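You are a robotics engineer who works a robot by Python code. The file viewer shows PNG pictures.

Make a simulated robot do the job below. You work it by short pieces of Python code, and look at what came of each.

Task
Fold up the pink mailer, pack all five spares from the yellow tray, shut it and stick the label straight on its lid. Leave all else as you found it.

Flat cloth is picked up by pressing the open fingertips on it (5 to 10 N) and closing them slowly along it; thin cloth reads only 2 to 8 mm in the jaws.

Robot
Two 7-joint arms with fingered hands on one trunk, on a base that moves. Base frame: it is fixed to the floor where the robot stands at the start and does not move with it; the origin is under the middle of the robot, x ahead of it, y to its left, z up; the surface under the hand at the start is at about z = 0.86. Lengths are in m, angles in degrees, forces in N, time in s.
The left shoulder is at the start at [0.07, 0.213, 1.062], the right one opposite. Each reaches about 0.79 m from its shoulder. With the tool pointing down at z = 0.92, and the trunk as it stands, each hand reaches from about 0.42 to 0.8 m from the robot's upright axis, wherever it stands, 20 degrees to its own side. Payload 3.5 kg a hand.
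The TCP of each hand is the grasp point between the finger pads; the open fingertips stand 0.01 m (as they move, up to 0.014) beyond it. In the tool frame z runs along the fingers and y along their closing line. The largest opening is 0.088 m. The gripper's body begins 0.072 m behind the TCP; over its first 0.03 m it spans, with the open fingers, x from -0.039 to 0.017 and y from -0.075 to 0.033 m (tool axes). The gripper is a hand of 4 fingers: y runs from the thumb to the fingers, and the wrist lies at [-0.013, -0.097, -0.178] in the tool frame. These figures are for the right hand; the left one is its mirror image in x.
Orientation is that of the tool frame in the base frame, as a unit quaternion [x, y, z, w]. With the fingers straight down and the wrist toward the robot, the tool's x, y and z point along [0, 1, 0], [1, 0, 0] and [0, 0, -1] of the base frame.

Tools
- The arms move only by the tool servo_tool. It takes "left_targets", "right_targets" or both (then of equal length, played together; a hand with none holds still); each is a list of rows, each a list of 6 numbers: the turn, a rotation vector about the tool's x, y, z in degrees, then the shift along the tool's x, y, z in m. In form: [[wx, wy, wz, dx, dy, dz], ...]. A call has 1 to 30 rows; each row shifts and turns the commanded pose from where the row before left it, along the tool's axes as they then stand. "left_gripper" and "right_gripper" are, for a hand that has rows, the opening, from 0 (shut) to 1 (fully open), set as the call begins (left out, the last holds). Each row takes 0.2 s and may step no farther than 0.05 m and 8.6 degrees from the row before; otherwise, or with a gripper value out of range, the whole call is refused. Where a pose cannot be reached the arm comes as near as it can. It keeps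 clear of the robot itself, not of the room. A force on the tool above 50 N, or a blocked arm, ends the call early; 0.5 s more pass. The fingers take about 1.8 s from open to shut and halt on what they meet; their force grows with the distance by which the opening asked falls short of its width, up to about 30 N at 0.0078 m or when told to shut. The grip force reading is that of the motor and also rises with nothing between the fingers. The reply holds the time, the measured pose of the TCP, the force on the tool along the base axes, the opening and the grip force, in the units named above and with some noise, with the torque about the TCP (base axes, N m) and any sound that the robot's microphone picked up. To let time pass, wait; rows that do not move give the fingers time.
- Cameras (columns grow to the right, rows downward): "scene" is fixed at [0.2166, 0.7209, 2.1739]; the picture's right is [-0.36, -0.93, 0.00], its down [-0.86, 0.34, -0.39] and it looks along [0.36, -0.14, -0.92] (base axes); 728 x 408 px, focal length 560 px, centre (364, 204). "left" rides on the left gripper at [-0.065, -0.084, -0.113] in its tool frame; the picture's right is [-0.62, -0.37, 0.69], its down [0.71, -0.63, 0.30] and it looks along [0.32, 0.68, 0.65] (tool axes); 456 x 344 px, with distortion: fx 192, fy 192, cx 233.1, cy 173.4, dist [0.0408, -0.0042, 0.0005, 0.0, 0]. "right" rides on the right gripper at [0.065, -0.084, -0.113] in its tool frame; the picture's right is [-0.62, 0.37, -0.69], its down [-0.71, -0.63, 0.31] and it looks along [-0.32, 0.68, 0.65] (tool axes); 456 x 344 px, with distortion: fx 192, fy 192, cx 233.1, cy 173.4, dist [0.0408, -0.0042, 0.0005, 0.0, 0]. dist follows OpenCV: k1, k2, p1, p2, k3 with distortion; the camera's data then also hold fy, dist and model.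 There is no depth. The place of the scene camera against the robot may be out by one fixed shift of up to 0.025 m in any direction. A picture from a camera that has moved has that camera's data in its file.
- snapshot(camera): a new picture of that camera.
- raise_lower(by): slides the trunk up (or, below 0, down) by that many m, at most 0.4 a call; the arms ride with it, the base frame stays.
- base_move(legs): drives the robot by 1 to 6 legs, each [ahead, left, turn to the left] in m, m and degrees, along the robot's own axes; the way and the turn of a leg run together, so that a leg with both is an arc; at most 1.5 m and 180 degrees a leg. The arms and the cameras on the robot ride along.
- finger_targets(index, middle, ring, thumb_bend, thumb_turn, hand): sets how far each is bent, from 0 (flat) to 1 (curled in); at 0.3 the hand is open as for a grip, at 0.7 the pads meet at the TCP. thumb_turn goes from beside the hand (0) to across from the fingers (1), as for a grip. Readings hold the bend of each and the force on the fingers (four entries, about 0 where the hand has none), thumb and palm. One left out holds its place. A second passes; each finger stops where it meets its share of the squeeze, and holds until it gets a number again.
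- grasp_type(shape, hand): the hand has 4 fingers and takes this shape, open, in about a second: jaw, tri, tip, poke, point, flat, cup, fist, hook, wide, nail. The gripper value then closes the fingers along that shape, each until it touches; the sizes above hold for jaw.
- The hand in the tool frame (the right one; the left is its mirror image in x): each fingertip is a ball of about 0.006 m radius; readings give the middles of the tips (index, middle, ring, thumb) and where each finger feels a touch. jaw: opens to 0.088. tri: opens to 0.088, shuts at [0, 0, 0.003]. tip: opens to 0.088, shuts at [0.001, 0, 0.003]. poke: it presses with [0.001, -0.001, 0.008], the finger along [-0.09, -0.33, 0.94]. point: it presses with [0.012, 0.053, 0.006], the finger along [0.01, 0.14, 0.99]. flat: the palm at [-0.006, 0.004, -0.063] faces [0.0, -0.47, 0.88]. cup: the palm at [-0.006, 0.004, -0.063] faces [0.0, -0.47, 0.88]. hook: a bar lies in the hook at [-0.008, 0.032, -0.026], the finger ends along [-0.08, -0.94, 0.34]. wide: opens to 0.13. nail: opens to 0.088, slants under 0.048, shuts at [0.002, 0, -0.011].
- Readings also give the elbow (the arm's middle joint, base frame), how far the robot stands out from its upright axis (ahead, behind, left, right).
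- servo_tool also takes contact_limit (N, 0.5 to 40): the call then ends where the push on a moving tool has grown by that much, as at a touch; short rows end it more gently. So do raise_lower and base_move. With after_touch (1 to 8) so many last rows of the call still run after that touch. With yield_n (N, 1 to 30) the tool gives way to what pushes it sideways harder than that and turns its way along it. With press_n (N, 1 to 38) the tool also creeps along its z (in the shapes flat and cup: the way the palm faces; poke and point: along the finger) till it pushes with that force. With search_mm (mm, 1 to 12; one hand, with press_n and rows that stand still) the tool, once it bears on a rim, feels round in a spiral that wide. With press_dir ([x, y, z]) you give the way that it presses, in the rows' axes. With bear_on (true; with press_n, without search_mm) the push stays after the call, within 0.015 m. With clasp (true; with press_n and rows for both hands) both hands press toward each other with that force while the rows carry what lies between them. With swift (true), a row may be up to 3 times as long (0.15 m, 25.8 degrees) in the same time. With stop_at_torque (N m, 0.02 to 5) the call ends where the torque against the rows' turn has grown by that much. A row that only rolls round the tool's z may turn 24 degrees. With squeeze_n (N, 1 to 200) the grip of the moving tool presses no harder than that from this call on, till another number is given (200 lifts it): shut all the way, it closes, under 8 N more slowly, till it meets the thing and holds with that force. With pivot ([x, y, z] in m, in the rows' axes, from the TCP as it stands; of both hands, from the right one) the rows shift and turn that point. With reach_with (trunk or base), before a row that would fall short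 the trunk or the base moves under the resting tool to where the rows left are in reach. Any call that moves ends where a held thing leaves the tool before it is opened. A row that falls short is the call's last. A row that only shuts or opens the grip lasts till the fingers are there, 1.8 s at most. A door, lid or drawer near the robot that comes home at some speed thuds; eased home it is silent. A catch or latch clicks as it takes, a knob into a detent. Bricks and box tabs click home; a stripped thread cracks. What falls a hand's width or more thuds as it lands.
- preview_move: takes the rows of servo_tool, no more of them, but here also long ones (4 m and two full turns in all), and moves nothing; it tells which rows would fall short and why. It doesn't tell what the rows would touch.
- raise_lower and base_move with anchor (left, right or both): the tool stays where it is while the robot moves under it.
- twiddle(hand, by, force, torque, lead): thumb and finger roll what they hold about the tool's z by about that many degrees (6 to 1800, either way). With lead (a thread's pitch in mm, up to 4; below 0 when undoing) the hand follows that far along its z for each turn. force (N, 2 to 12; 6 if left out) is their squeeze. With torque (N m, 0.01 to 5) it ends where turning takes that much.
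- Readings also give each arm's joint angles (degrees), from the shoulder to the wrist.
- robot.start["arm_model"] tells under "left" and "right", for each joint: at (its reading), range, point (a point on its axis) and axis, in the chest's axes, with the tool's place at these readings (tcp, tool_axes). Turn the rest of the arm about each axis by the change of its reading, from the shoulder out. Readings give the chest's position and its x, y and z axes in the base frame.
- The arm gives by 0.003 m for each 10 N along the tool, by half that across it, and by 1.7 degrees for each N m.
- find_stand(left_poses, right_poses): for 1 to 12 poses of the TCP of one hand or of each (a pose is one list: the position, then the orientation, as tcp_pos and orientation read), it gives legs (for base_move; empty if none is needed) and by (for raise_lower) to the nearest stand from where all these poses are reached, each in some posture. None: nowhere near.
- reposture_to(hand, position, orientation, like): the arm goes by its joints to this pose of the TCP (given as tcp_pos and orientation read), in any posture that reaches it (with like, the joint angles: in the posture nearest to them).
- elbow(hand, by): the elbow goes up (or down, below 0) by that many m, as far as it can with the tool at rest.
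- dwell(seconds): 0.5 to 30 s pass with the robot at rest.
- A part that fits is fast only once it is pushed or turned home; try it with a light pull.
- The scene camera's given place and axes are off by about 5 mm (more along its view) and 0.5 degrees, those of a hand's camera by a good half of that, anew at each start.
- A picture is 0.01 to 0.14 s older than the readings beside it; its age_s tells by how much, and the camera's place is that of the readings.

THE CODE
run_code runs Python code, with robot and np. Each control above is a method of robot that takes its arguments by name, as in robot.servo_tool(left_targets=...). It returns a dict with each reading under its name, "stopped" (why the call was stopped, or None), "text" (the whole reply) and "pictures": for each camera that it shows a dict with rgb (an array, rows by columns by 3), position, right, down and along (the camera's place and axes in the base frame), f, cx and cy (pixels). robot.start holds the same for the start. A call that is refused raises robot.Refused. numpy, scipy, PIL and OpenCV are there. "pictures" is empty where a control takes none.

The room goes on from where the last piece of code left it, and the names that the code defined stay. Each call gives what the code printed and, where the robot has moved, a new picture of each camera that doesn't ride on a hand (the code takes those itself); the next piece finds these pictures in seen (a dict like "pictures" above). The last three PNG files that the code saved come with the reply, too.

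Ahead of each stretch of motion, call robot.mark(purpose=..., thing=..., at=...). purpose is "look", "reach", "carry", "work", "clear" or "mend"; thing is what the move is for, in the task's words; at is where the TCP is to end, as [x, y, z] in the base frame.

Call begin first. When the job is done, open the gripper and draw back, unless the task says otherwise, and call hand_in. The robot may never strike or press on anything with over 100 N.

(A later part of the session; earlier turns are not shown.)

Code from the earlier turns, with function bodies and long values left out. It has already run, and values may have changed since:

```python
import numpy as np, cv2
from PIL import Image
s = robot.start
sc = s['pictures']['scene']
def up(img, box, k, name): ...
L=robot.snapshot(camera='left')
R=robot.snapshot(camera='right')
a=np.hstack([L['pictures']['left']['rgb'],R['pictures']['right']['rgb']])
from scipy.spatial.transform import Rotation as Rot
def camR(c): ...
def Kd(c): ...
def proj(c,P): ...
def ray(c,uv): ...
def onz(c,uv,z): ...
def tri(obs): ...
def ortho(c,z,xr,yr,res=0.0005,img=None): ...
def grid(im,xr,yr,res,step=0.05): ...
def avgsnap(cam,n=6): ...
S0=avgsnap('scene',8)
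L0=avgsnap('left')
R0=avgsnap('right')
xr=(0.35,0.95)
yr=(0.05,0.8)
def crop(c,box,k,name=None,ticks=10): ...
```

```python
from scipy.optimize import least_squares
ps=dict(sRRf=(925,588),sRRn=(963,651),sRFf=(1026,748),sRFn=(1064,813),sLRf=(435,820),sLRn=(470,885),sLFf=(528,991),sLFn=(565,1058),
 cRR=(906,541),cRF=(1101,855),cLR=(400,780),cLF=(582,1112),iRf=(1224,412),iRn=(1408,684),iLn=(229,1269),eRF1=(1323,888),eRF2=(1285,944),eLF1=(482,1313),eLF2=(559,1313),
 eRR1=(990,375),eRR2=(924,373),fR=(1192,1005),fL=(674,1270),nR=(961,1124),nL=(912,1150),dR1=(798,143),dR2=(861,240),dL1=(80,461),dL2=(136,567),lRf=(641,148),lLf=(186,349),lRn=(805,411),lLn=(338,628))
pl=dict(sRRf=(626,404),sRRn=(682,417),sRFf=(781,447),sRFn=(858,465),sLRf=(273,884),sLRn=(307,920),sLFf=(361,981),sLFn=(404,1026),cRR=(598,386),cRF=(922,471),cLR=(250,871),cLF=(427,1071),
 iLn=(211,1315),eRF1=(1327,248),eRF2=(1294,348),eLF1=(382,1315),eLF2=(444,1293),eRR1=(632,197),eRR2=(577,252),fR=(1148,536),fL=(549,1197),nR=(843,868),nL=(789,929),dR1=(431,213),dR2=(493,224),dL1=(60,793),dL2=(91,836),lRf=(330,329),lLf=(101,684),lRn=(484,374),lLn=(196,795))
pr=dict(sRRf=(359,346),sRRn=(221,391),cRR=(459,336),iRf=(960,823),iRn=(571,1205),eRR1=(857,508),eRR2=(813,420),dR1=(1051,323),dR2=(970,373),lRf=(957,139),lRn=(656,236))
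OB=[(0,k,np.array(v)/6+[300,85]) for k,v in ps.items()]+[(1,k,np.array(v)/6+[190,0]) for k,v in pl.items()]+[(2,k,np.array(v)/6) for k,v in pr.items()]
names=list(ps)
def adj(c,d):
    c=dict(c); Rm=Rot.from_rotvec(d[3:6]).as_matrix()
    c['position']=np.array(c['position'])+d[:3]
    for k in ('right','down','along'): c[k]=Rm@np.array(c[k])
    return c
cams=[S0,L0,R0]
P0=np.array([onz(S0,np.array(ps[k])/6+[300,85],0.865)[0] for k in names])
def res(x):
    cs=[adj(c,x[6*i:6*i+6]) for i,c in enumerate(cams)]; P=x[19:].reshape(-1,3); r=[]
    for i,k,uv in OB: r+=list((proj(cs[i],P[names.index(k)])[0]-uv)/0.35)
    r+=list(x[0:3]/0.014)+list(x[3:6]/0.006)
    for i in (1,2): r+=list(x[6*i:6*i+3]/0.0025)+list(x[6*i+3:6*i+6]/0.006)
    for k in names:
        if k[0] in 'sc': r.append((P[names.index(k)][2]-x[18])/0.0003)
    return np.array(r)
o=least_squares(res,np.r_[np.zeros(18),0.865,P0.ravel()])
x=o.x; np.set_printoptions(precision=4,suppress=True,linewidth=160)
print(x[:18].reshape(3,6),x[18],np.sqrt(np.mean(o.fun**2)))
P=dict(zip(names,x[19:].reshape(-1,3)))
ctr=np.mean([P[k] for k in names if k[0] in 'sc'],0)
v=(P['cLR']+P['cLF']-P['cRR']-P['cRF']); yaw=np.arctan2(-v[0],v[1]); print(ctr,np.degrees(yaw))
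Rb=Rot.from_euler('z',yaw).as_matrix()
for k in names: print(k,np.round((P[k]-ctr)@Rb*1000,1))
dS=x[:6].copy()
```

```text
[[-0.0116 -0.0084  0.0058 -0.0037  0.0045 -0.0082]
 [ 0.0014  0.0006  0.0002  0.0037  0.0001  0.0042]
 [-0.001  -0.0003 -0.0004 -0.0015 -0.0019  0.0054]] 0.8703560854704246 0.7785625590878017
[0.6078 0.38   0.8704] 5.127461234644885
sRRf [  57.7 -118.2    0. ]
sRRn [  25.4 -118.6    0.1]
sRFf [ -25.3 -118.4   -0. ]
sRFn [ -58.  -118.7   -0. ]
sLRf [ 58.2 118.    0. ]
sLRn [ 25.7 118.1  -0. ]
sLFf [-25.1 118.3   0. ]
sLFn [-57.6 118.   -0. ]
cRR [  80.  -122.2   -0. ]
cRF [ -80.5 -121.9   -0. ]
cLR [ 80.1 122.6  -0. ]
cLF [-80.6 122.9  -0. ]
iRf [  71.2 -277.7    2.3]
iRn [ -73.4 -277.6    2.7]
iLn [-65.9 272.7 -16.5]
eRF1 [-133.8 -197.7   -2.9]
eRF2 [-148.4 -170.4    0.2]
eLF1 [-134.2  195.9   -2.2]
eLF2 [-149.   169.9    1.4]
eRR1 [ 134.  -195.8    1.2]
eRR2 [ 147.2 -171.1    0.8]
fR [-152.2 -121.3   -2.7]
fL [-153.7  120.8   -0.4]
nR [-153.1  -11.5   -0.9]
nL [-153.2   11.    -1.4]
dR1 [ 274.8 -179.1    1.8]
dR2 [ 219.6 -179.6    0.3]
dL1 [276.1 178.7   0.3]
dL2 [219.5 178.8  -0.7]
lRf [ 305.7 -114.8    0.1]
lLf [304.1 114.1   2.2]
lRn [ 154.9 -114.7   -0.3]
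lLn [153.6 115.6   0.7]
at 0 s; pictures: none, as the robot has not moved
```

```python
AM=s['arm_model']
def fk(hand,q,full=False):
    m=AM[hand]; Rm=np.eye(3); t=np.zeros(3); pts=[];axs=[]
    for i in range(7):
        a=np.array(m['axis'][i]); a=a/np.linalg.norm(a); p=np.array(m['point'][i])
        pts.append(Rm@p+t); axs.append(Rm@a)
        Ri=Rot.from_rotvec(a*np.radians(q[i]-m['at'][i])).as_matrix()
        t=t+Rm@(p-Ri@p); Rm=Rm@Ri
    T=Rm@np.array(m['tcp'])+t; Rt=Rm@Rot.from_matrix(np.array(m['tool_axes']).T).as_matrix()
    return (T,Rt,np.array(pts),np.array(axs)) if full else (T,Rt)
def ik(hand,p,Rt,q0,it=60,wmid=0.3):
    rg=np.array(AM[hand]['range']); q=np.array(q0,float); mid=rg.mean(1); half=(rg[:,1]-rg[:,0])/2
    for k in range(it):
        T,Rc,pts,axs=fk(hand,q,True)
        e=np.r_[p-T,0.2*Rot.from_matrix(Rt@Rc.T).as_rotvec()]
        J=np.vstack([np.cross(axs,T-pts).T,0.2*axs.T])
        Jp=J.T@np.linalg.inv(J@J.T+1e-4*np.eye(6))
        g=-((q-mid)/half)**5*wmid*(k<it-8)
        dq=Jp@e+(np.eye(7)-Jp@J)@g*0.3
        dq=dq*min(1,0.3/max(abs(dq).max(),1e-9))
        q=np.clip(q+np.degrees(dq),rg[:,0],rg[:,1])
    T,Rc=fk(hand,q)
    return q,np.linalg.norm(p-T),np.degrees(Rot.from_matrix(Rt@Rc.T).magnitude()),np.min(np.minimum(q-rg[:,0],rg[:,1]-q))
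Rdown=np.array([[0,1,0],[1,0,0],[0,0,-1.]]).T
def ori(yaw,tilt=0,roll=0):
    # yaw: heading of tool y (deg, box frame); tilt>0: tool z leans toward tool y heading (wrist sinks); roll about tool y
    return Rot.from_euler('z',yaw,degrees=True).as_matrix()@Rdown@Rot.from_euler('x',-tilt,degrees=True).as_matrix()@Rot.from_euler('y',roll,degrees=True).as_matrix()
print(ori(0,20))
tests=[('right',(-.153+.02,-.04,.01),ori(20,20)),('right',(-.153+.02,-.04,.01),ori(0,20)),('right',(-.05,-.04,.06),ori(20,20)),('right',(0,-.26,.01),ori(90,20)),('right',(-.03,-.26,.01),ori(60,20)),('right',(0,-.12,.04),ori(90,0)),('right',(0,-.08,.15),ori(90,0)),
('right',(.12,-.18,.01),ori(90,20)),('right',(.12,-.18,.01),ori(60,20)),('right',(.2,-.15,.01),ori(45,20)),('right',(.11,-.08,.06),ori(90,20)),('left',(0,.06,.01),ori(-90,0)),('left',(0,.06,.01),ori(-60,0)),('right',(.15,0,.25),ori(30,30))]
for D in (0.52,0.57):
  for H in (0.19,0.27,0.35):
    print('D',D,'H',H)
    for h,p,Rt in tests:
        q,e,er,mg=ik(h,np.array(p)+[D,0,-H],Rt,AM[h]['at'])
        print('  ',h[0],p,np.round(q),'err %.3f %.1f margin %.0f'%(e,er,mg))
a=np.hstack([crop(R0,(160,220,260,310),8),crop(R0,(225,130,325,220),8)]);Image.fromarray(a).save('a.png')
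crop(S0,(555,105,728,215),8,'b.png')
```

```text
[[ 0.      0.9397  0.342 ]
 [ 1.      0.      0.    ]
 [ 0.      0.342  -0.9397]]
D 0.52 H 0.19
   r (-0.133, -0.04, 0.01) [137.  -1.  52. 144.  63.  49.  38.] err 0.033 4.9 margin 0
   r (-0.133, -0.04, 0.01) [142. -20.  58. 144.  75.  27.  72.] err 0.000 0.0 margin 0
   r (-0.05, -0.04, 0.06) [130.  25.  61. 132.  52.  36.  -8.] err 0.000 0.0 margin 12
   r (0, -0.26, 0.01) [ 116.   50.   35.   73.   -1.  -69. -107.] err 0.000 0.0 margin 46
   r (-0.03, -0.26, 0.01) [ 124.   74.   46.  104.   22.  -30. -104.] err 0.000 0.0 margin 40
   r (0, -0.12, 0.04) [126.  30.  42.  87.  20. -48. -99.] err 0.000 0.0 margin 44
   r (0, -0.08, 0.15) [134.  24.  50.  79.  26. -59. -93.] err 0.000 0.0 margin 36
   r (0.12, -0.18, 0.01) [  87.   13.   57.    5.   -0.  -94. -100.] err 0.006 0.6 margin 3
   r (0.12, -0.18, 0.01) [108.  38.  45.  68.  -3. -38. -82.] err 0.000 0.0 margin 61
   r (0.2, -0.15, 0.01) [102.  24.  46.  50.  -3. -30. -68.] err 0.000 0.0 margin 47
   r (0.11, -0.08, 0.06) [101.  18.  53.  38.  -7. -73. -85.] err 0.000 0.0 margin 36
   l (0, 0.06, 0.01) [128.   0.   1.  82. -47. -36. -58.] err 0.000 0.0 margin 23
   l (0, 0.06, 0.01) [138.  -2.   3. 100. -31. -14. -42.] err 0.000 0.0 margin 21
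   r (0.15, 0, 0.25) [130.  17.  62.  73.  27.  -3. -47.] err 0.000 0.0 margin 40
D 0.52 H 0.27
   r (-0.133, -0.04, 0.01) [120. -23.  38. 141.  79.  63.  68.] err 0.000 0.0 margin 0
   r (-0.133, -0.04, 0.01) [120. -23.  46. 137.  84.  37.  86.] err 0.017 10.6 margin 0
   r (-0.05, -0.04, 0.06) [119.  22.  52. 130.  42.  51. -14.] err 0.000 0.0 margin 14
   r (0, -0.26, 0.01) [ 103.   47.   35.   67.  -12.  -67. -106.] err 0.000 0.0 margin 48
   r (-0.03, -0.26, 0.01) [ 115.   69.   36.  100.    4.  -28. -105.] err 0.000 0.0 margin 44
   r (0, -0.12, 0.04) [ 117.   29.   38.   86.   12.  -41. -101.] err 0.000 0.0 margin 52
   r (0, -0.08, 0.15) [127.  26.  47.  85.  21. -49. -94.] err 0.000 0.0 margin 43
   r (0.12, -0.18, 0.01) [  78.   12.   58.    2.   -0.  -91. -106.] err 0.017 1.2 margin 0
   r (0.12, -0.18, 0.01) [ 97.  35.  43.  62. -13. -35. -82.] err 0.000 0.0 margin 58
   r (0.2, -0.15, 0.01) [ 91.  21.  44.  41. -11. -29. -67.] err 0.000 0.0 margin 39
   r (0.11, -0.08, 0.06) [ 91.  16.  52.  33. -11. -71. -88.] err 0.000 0.0 margin 31
   l (0, 0.06, 0.01) [118.  -1.  -1.  80. -45. -29. -64.] err 0.000 0.0 margin 22
   l (0, 0.06, 0.01) [126.  -2.   3.  97. -29.  -6. -48.] err 0.000 0.0 margin 21
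   r (0.15, 0, 0.25) [124.  19.  57.  81.  20.   7. -47.] err 0.000 0.0 margin 42
D 0.52 H 0.35
   r (-0.133, -0.04, 0.01) [ 94.  10.  45. 130.  51.  81.  -0.] err 0.000 0.0 margin 14
   r (-0.133, -0.04, 0.01) [ 99. -23.  32. 124.  84.  44.  93.] err 0.054 21.3 margin 0
   r (-0.05, -0.04, 0.06) [109.  17.  39. 124.  18.  60. -31.] err 0.000 0.0 margin 20
   r (0, -0.26, 0.01) [  86.   43.   39.   55.  -22.  -67. -104.] err 0.000 0.0 margin 48
   r (-0.03, -0.26, 0.01) [ 100.   60.   32.   91.  -15.  -27. -104.] err 0.000 0.0 margin 53
   r (0, -0.12, 0.04) [ 107.   25.   34.   82.    4.  -37. -102.] err 0.000 0.0 margin 48
   r (0, -0.08, 0.15) [119.  25.  42.  87.  15. -41. -96.] err 0.000 0.0 margin 48
   r (0.12, -0.18, 0.01) [  71.   13.   60.    5.   -0.  -84. -112.] err 0.034 2.3 margin 3
   r (0.12, -0.18, 0.01) [ 83.  30.  43.  48. -22. -37. -81.] err 0.000 0.0 margin 46
   r (0.2, -0.15, 0.01) [ 72.  10.  65.  11.  -0. -40. -87.] err 0.001 0.2 margin 9
   r (0.11, -0.08, 0.06) [  77.    6.   58.    9.   -0.  -78. -104.] err 0.002 0.6 margin 7
   l (0, 0.06, 0.01) [105.  -2.  -2.  72. -45. -24. -66.] err 0.000 0.0 margin 21
   l (0, 0.06, 0.01) [113.  -2.   3.  91. -29.  -0. -52.] err 0.000 0.0 margin 21
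   r (0.15, 0, 0.25) [118.  18.  51.  85.  11.  15. -49.] err 0.000 0.0 margin 41
D 0.57 H 0.19
   r (-0.133, -0.04, 0.01) [128.  17.  54. 139.  53.  48.   5.] err 0.000 0.0 margin 5
   r (-0.133, -0.04, 0.01) [137. -11.  52. 134.  70.  31.  53.] err 0.000 0.0 margin 10
   r (-0.05, -0.04, 0.06) [127.  27.  59. 121.  44.  33. -21.] err 0.000 0.0 margin 23
   r (0, -0.26, 0.01) [104.  41.  43.  52.  -9. -78. -99.] err 0.000 0.0 margin 37
   r (-0.03, -0.26, 0.01) [121.  63.  42.  92.  11. -35. -98.] err 0.000 0.0 margin 49
   r (0, -0.12, 0.04) [120.  22.  39.  69.  13. -57. -97.] err 0.000 0.0 margin 45
   r (0, -0.08, 0.15) [128.  16.  44.  61.  18. -68. -91.] err 0.000 0.0 margin 39
   r (0.12, -0.18, 0.01) [ 90.  19.  57.  19.  -0. -84. -99.] err 0.048 3.3 margin 17
   r (0.12, -0.18, 0.01) [ 99.  28.  48.  43.  -7. -49. -77.] err 0.000 0.0 margin 41
   r (0.2, -0.15, 0.01) [ 92.  14.  52.  23.   0. -42. -70.] err 0.016 1.2 margin 21
   r (0.11, -0.08, 0.06) [ 92.   5.  58.   7.  -0. -86. -91.] err 0.027 2.2 margin 5
   l (0, 0.06, 0.01) [118.   1.   2.  60. -53. -44. -48.] err 0.000 0.0 margin 24
   l (0, 0.06, 0.01) [130.  -5.  -2.  83. -37. -20. -35.] err 0.000 0.0 margin 18
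   r (0.15, 0, 0.25) [125.   8.  57.  53.  22. -13. -48.] err 0.000 0.0 margin 31
D 0.57 H 0.27
   r (-0.133, -0.04, 0.01) [112.  16.  48. 133.  43.  63.  -7.] err 0.000 0.0 margin 11
   r (-0.133, -0.04, 0.01) [120. -20.  43. 128.  77.  42.  63.] err 0.000 0.0 margin 3
   r (-0.05, -0.04, 0.06) [117.  24.  50. 120.  31.  44. -28.] err 0.000 0.0 margin 24
   r (0, -0.26, 0.01) [  90.   38.   46.   44.  -16.  -78. -100.] err 0.000 0.0 margin 37
   r (-0.03, -0.26, 0.01) [110.  58.  36.  88.  -4. -33. -98.] err 0.000 0.0 margin 56
   r (0, -0.12, 0.04) [112.  21.  36.  69.   7. -51. -98.] err 0.000 0.0 margin 44
   r (0, -0.08, 0.15) [122.  18.  43.  68.  15. -58. -93.] err 0.000 0.0 margin 41
   r (0.12, -0.18, 0.01) [  84.   20.   58.   22.   -0.  -78. -105.] err 0.056 4.0 margin 20
   r (0.12, -0.18, 0.01) [ 86.  24.  50.  32. -13. -50. -78.] err 0.000 0.0 margin 30
   r (0.2, -0.15, 0.01) [ 83.  13.  58.  21.   0. -38. -78.] err 0.026 1.5 margin 19
   r (0.11, -0.08, 0.06) [ 88.  10.  58.  19.   0. -76. -97.] err 0.032 2.3 margin 17
   l (0, 0.06, 0.01) [108.  -0.  -1.  57. -52. -38. -52.] err 0.000 0.0 margin 23
   l (0, 0.06, 0.01) [120.  -5.  -2.  81. -35. -13. -40.] err 0.000 0.0 margin 18
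   r (0.15, 0, 0.25) [120.  12.  54.  63.  16.  -2. -48.] err 0.000 0.0 margin 35
D 0.57 H 0.35
   r (-0.133, -0.04, 0.01) [106.   3.  26. 124.   7.  69. -23.] err 0.000 0.0 margin 20
   r (-0.133, -0.04, 0.01) [102. -22.  35. 116.  82.  51.  65.] err 0.000 0.0 margin 1
   r (-0.05, -0.04, 0.06) [108.  18.  40. 114.  13.  51. -37.] err 0.000 0.0 margin 30
   r (0, -0.26, 0.01) [  73.   29.   56.   21.   -8.  -85. -111.] err 0.000 0.0 margin 19
   r (-0.03, -0.26, 0.01) [ 94.  52.  35.  78. -19. -32. -96.] err 0.000 0.0 margin 65
   r (0, -0.12, 0.04) [101.  19.  33.  63.  -0. -47. -99.] err 0.000 0.0 margin 42
   r (0, -0.08, 0.15) [114.  18.  40.  69.   9. -51. -95.] err 0.000 0.0 margin 41
   r (0.12, -0.18, 0.01) [  77.   20.   59.   24.    0.  -71. -111.] err 0.071 5.7 margin 22
   r (0.12, -0.18, 0.01) [ 75.  21.  65.  24.   0. -50. -98.] err 0.012 1.1 margin 22
   r (0.2, -0.15, 0.01) [ 71.   5.  65.   2.  -0. -43. -86.] err 0.045 2.5 margin 0
   r (0.11, -0.08, 0.06) [  81.   10.   59.   19.    0.  -71. -103.] err 0.044 3.2 margin 17
   l (0, 0.06, 0.01) [ 94.  -1.  -4.  45. -52. -34. -53.] err 0.000 0.0 margin 22
   l (0, 0.06, 0.01) [107.  -5.  -3.  74. -34.  -8. -43.] err 0.000 0.0 margin 18
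   r (0.15, 0, 0.25) [113.  12.  50.  67.   8.   5. -49.] err 0.000 0.0 margin 35
at 0 s; pictures: a.png, b.png
```

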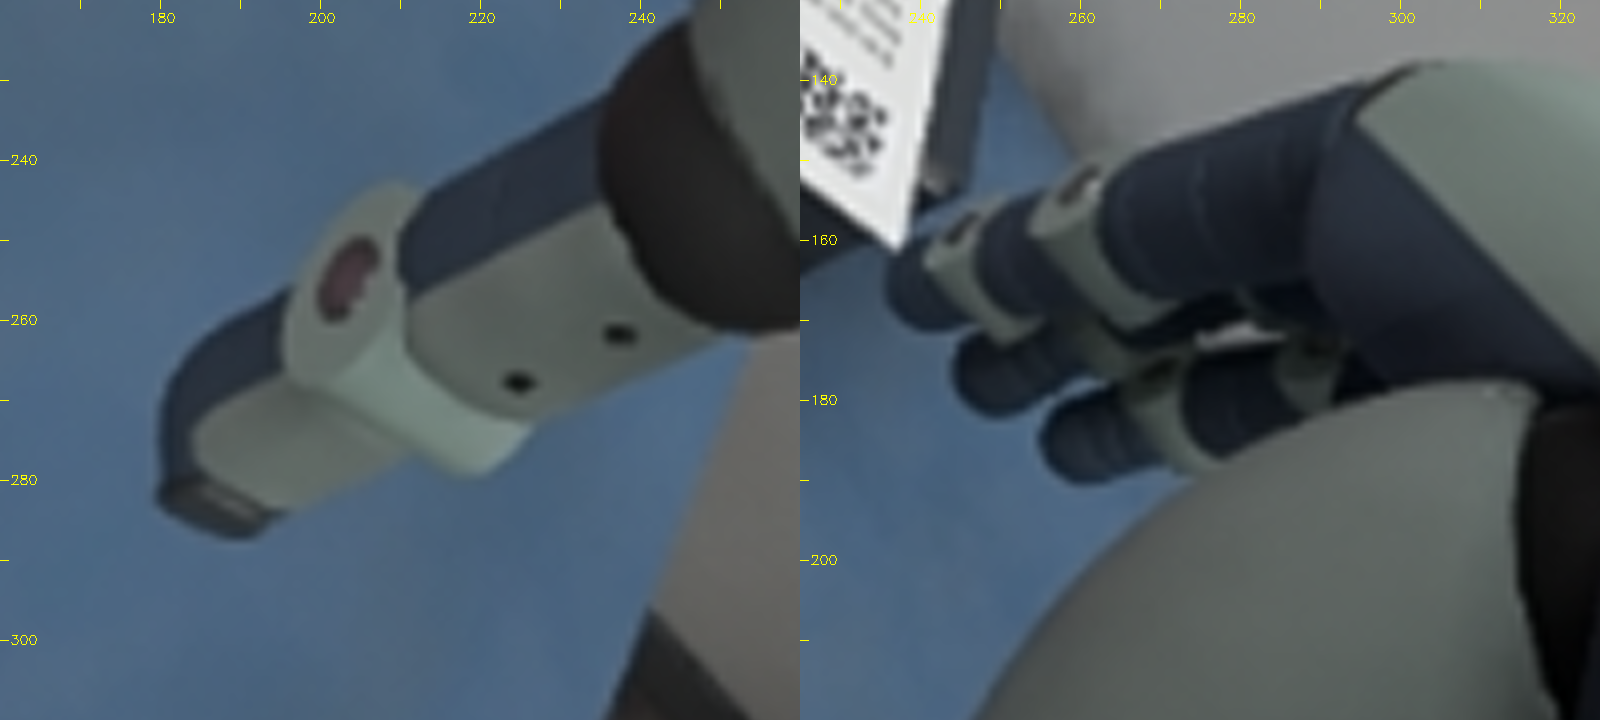

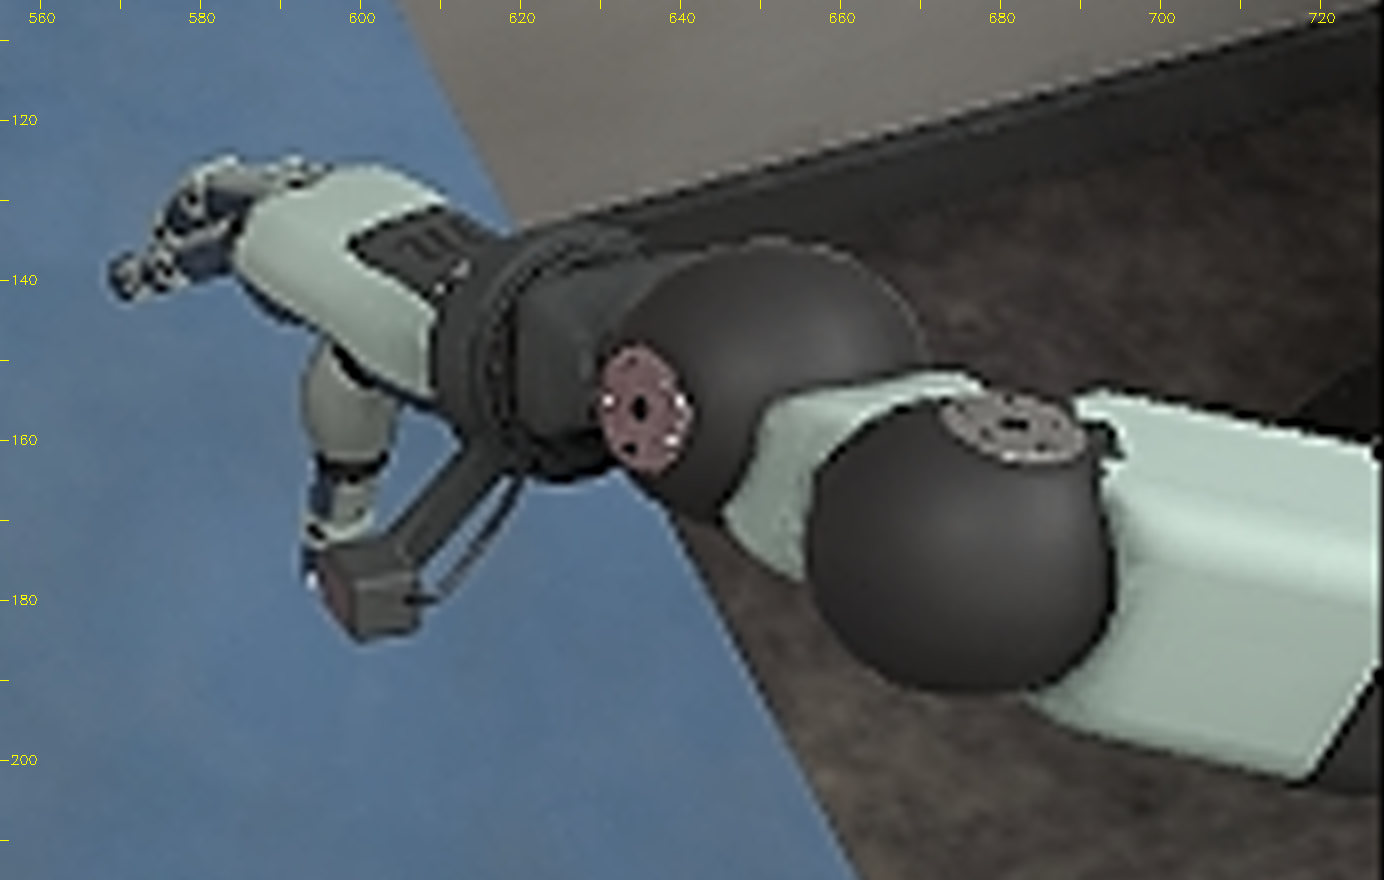

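```python
Sc=adj(S0,dS)
crop(S0,(480,220,728,408),6,'a.png')
xr=(-0.1,0.6); yr=(-0.45,0.8)
im1=grid(ortho(Sc,0.868,xr,yr,0.001),xr,yr,0.001); im2=grid(ortho(Sc,0.25,xr,yr,0.001),xr,yr,0.001)
Image.fromarray(np.vstack([im1,im2])).save('b.png')
crop(L0,(130,110,456,344),5,'c.png')
```

```text
at 0 s; pictures: a.png, b.png, c.png
```

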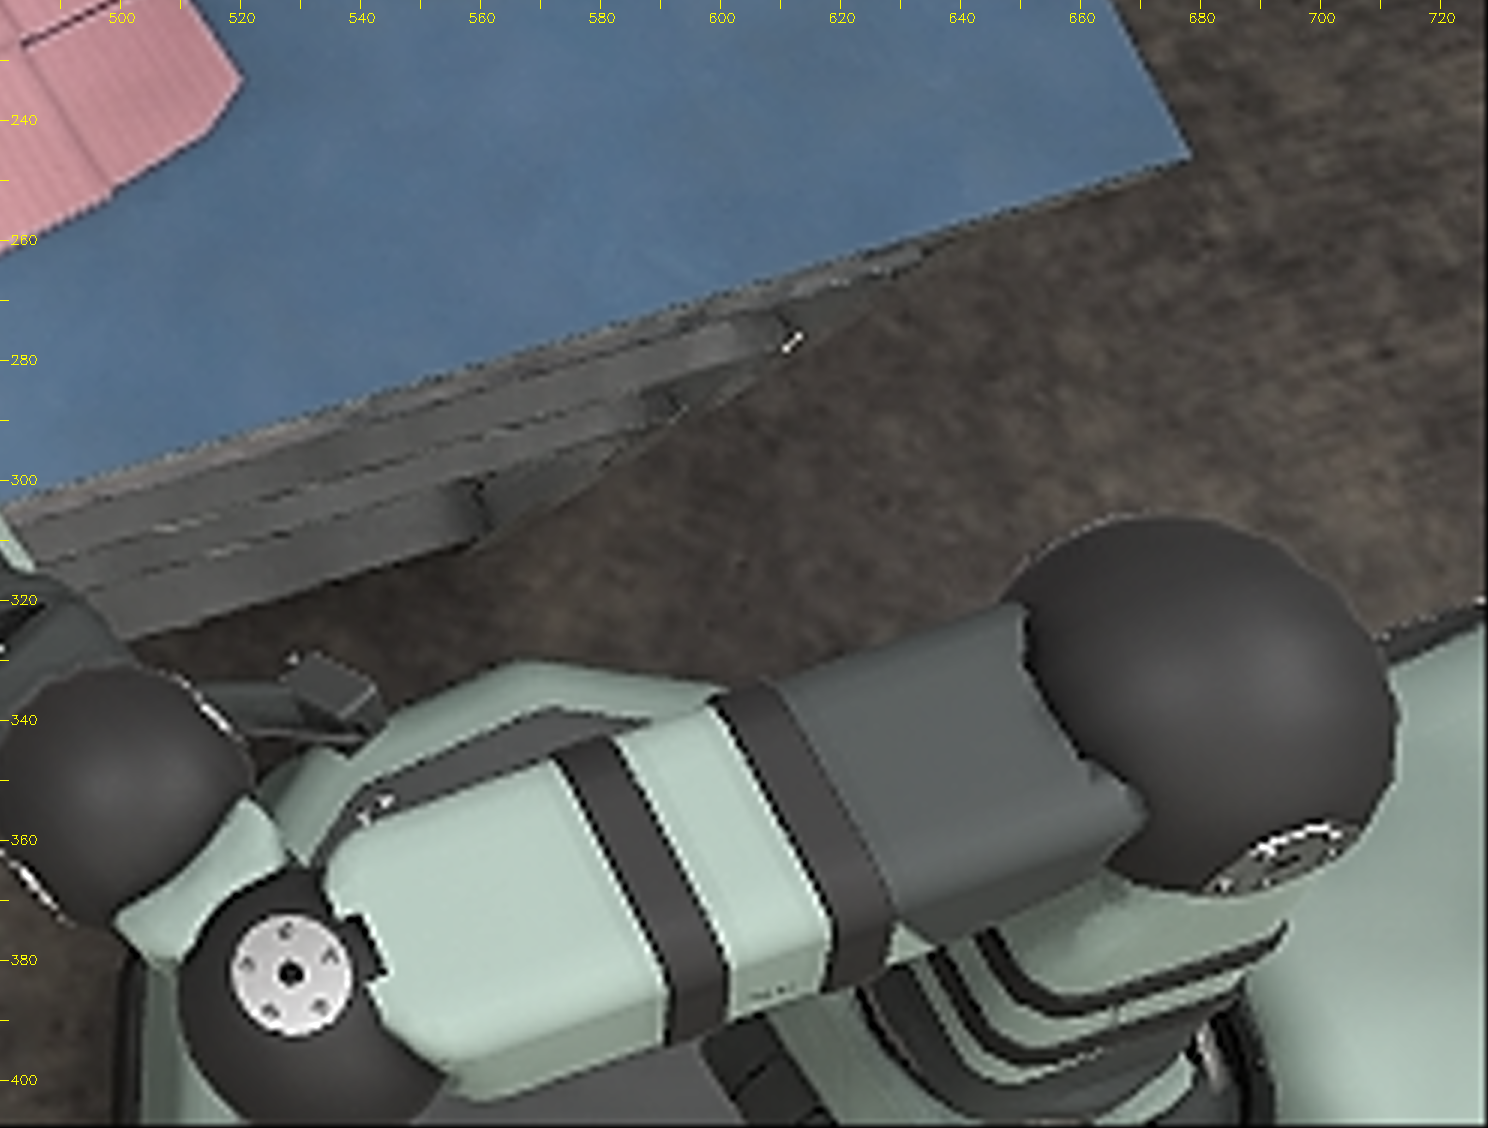

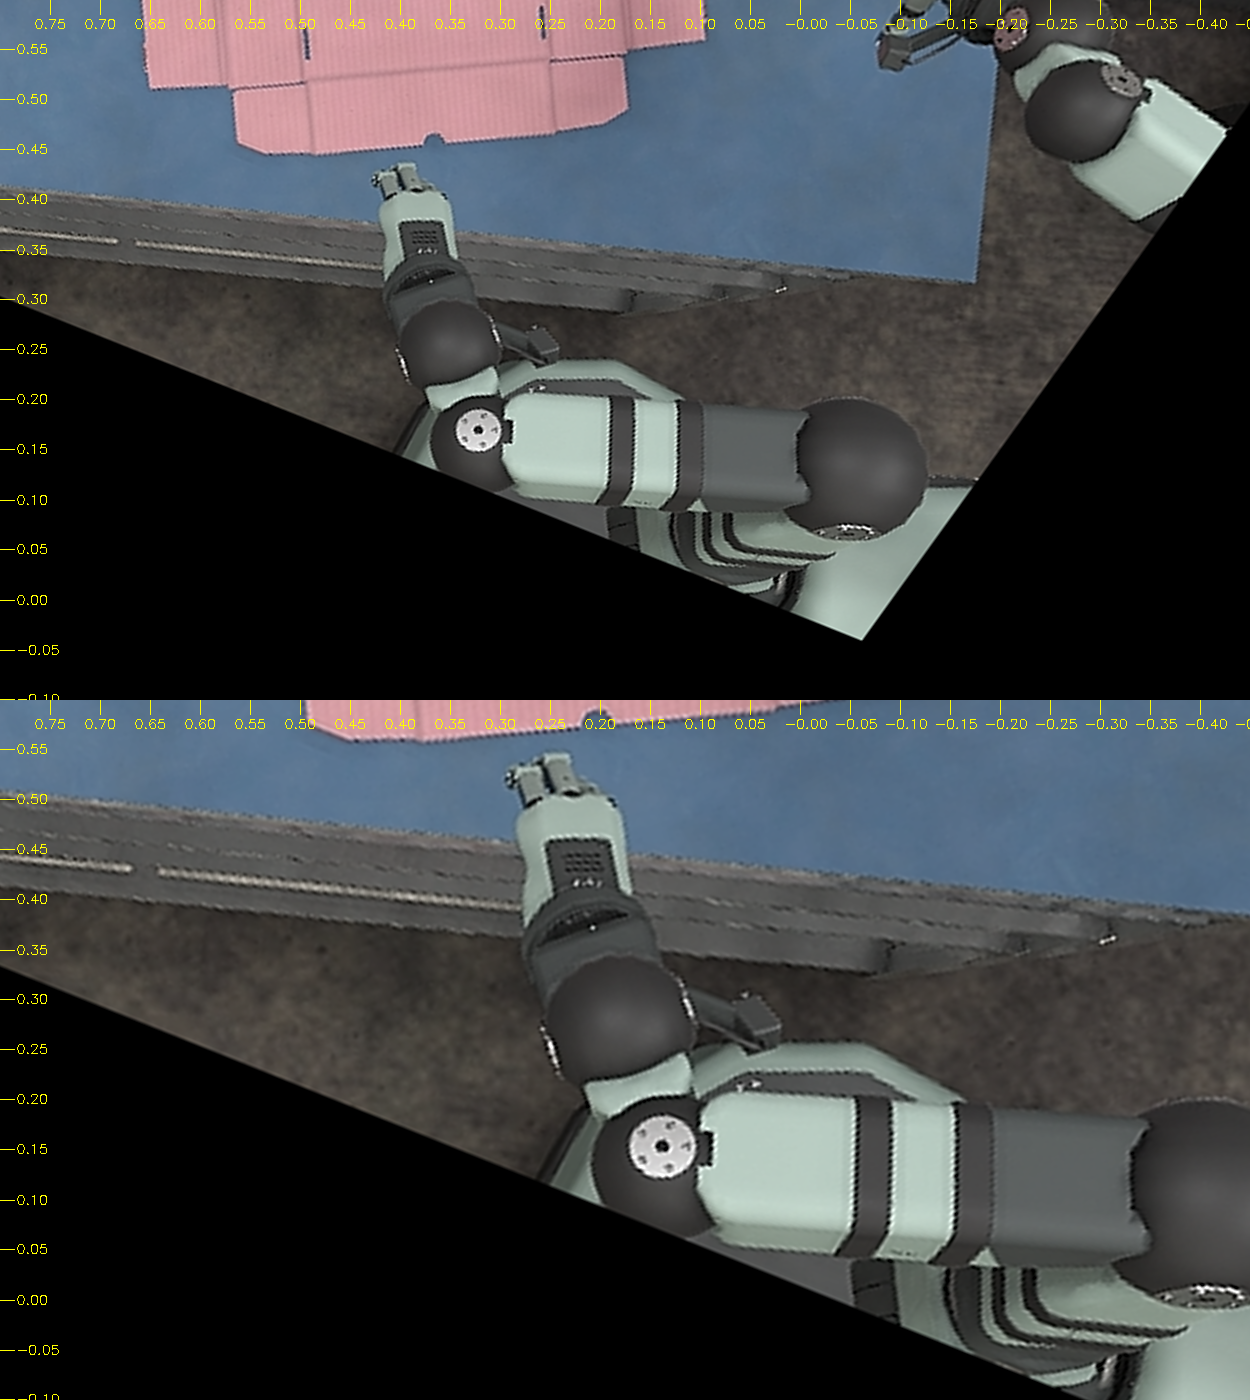

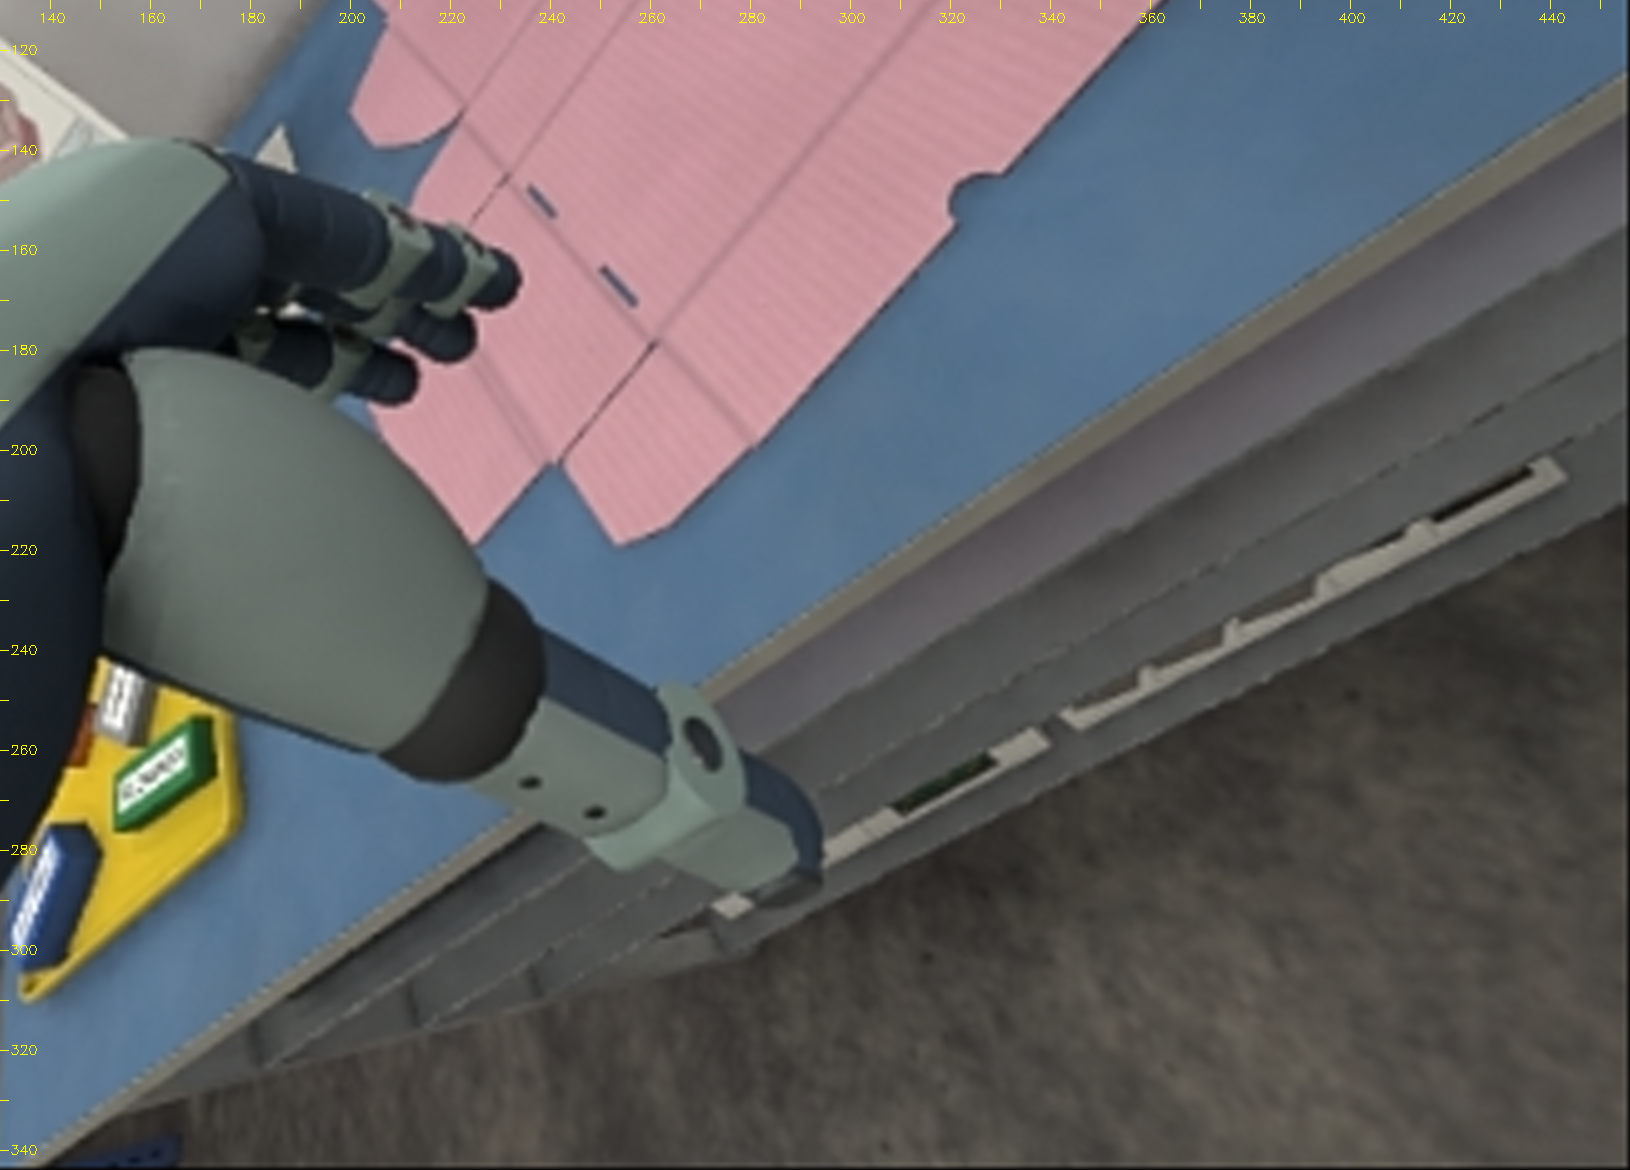

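```python
ST={}
def upd(r,show=True):
    global LAST
    LAST=r
    for k,v in r.items():
        if k not in('pictures','text'): ST[k]=v
    if show: print(r['text'])
    return r
upd(s,False)
def pose(h): return np.array(ST[h+'_tcp_pos'],float),Rot.from_quat(ST[h+'_orientation']).as_matrix()
robot.mark(purpose='reach',thing='pink mailer',at=[0.62,0.41,1.125])
r=upd(robot.raise_lower(by=0.07),False)
r=upd(robot.base_move(legs=[[0.045,0.33,5.2]]))
```

```text
time: 4.2
left_tcp_pos: [0.3236, 0.813, 1.1538]
left_orientation: [0.674, 0.739, -0.001, 0.001]
left_ft_force: [-0.5, 0.3, -0.4]
left_wrist_torque: [-0.06, -0.01, -0.03]
left_width: 0.0874
left_grip_force: 0.0
left_shape: jaw
left_bend: [0.3, 0.3, 0.3, 0.3, 0.97]
left_finger forces: [0.0, 0.0, 0.1, 0.0, 0.1, 0.0]
left_fingertips: [[-0.0045, 0.0488, 0.0019], [0.0086, 0.0506, 0.0028], [0.023, 0.0498, -0.0002], [-0.0005, -0.0498, 0.001]]
left_joint angles: [164.0, -2.2, -82.2, 111.9, -69.2, -31.7, -23.0]
left_elbow: [0.1637, 0.577, 1.4145]
right_tcp_pos: [0.5862, 0.4132, 1.1242]
right_orientation: [0.675, 0.738, -0.003, 0.001]
right_ft_force: [0.1, 0.1, 0.5]
right_wrist_torque: [0.0, 0.01, 0.0]
right_width: 0.0877
right_grip_force: 0.1
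right_shape: jaw
right_bend: [0.3, 0.3, 0.3, 0.3, 0.97]
right_finger forces: [0.0, 0.0, 0.1, 0.1, 0.0, 0.0]
right_fingertips: [[0.0051, 0.0498, 0.0018], [-0.0088, 0.0504, 0.0026], [-0.0229, 0.0493, 0.0004], [0.0008, -0.0504, 0.0006]]
right_joint angles: [140.5, -5.8, 58.0, 71.8, 61.9, -22.8, -10.7]
right_elbow: [0.3077, 0.1999, 1.3476]
trunk travel left (down, up): [-0.695, 0.145]
robot x, y, heading: [0.0269, 0.3317, 5.1]
stands out: [0.626, 0.265, 0.512, 0.269]
chest position: [0.0328, 0.3363, 1.1318]
chest axes: [[0.9959, 0.0908, -0.0028], [-0.0908, 0.9959, -0.0027], [0.0026, 0.0029, 1.0]]
at 4 s; pictures: scene
```

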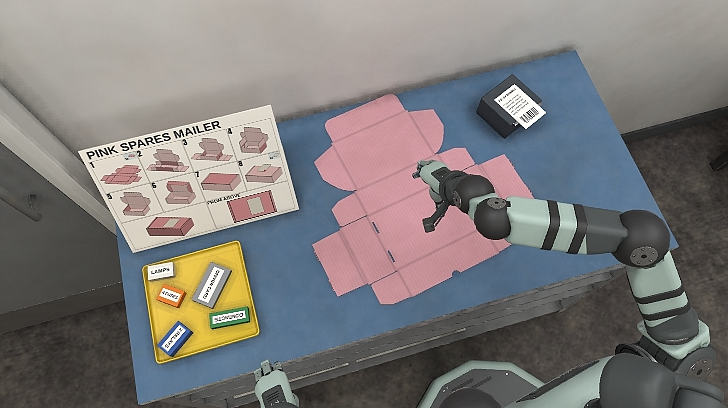

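```python
S1=avgsnap('scene',6); L1=avgsnap('left'); R1=avgsnap('right')
robot.mark(purpose='reach',thing='front wall of the pink mailer',at=[0.46,0.29,0.88])
r=upd(robot.grasp_type(shape='nail',hand='right'),False)
for k in ST:
    if k.startswith('right'): print(k,ST[k])
R1n=avgsnap('right',3)
Image.fromarray(np.hstack([crop(L1,(0,0,456,344),2,ticks=20),crop(R1,(0,0,456,344),2,ticks=20)])).save('a.png')
crop(R1n,(140,110,360,310),6,'b.png')
```

```text
right_tcp_pos [0.5855, 0.4116, 1.1251]
right_orientation [0.674, 0.739, -0.001, 0.001]
right_ft_force [1.0, 0.0, 0.5]
right_wrist_torque [0.03, 0.0, -0.06]
right_width 0.083
right_grip_force 0.1
right_shape nail
right_bend [0.31, 0.92, 0.93, 0.33, 0.97]
right_finger forces [0.0, 0.0, 0.0, 0.1, 0.0, 0.0]
right_fingertips [[-0.0003, 0.0496, 0.0015], [-0.0083, -0.0025, -0.0383], [-0.0213, -0.0054, -0.0433], [0.0008, -0.0504, 0.0006]]
right_joint angles [140.5, -5.7, 58.0, 71.8, 61.9, -22.8, -10.6]
right_elbow [0.3077, 0.1999, 1.3476]
at 5 s; pictures: scene, a.png, b.png
```

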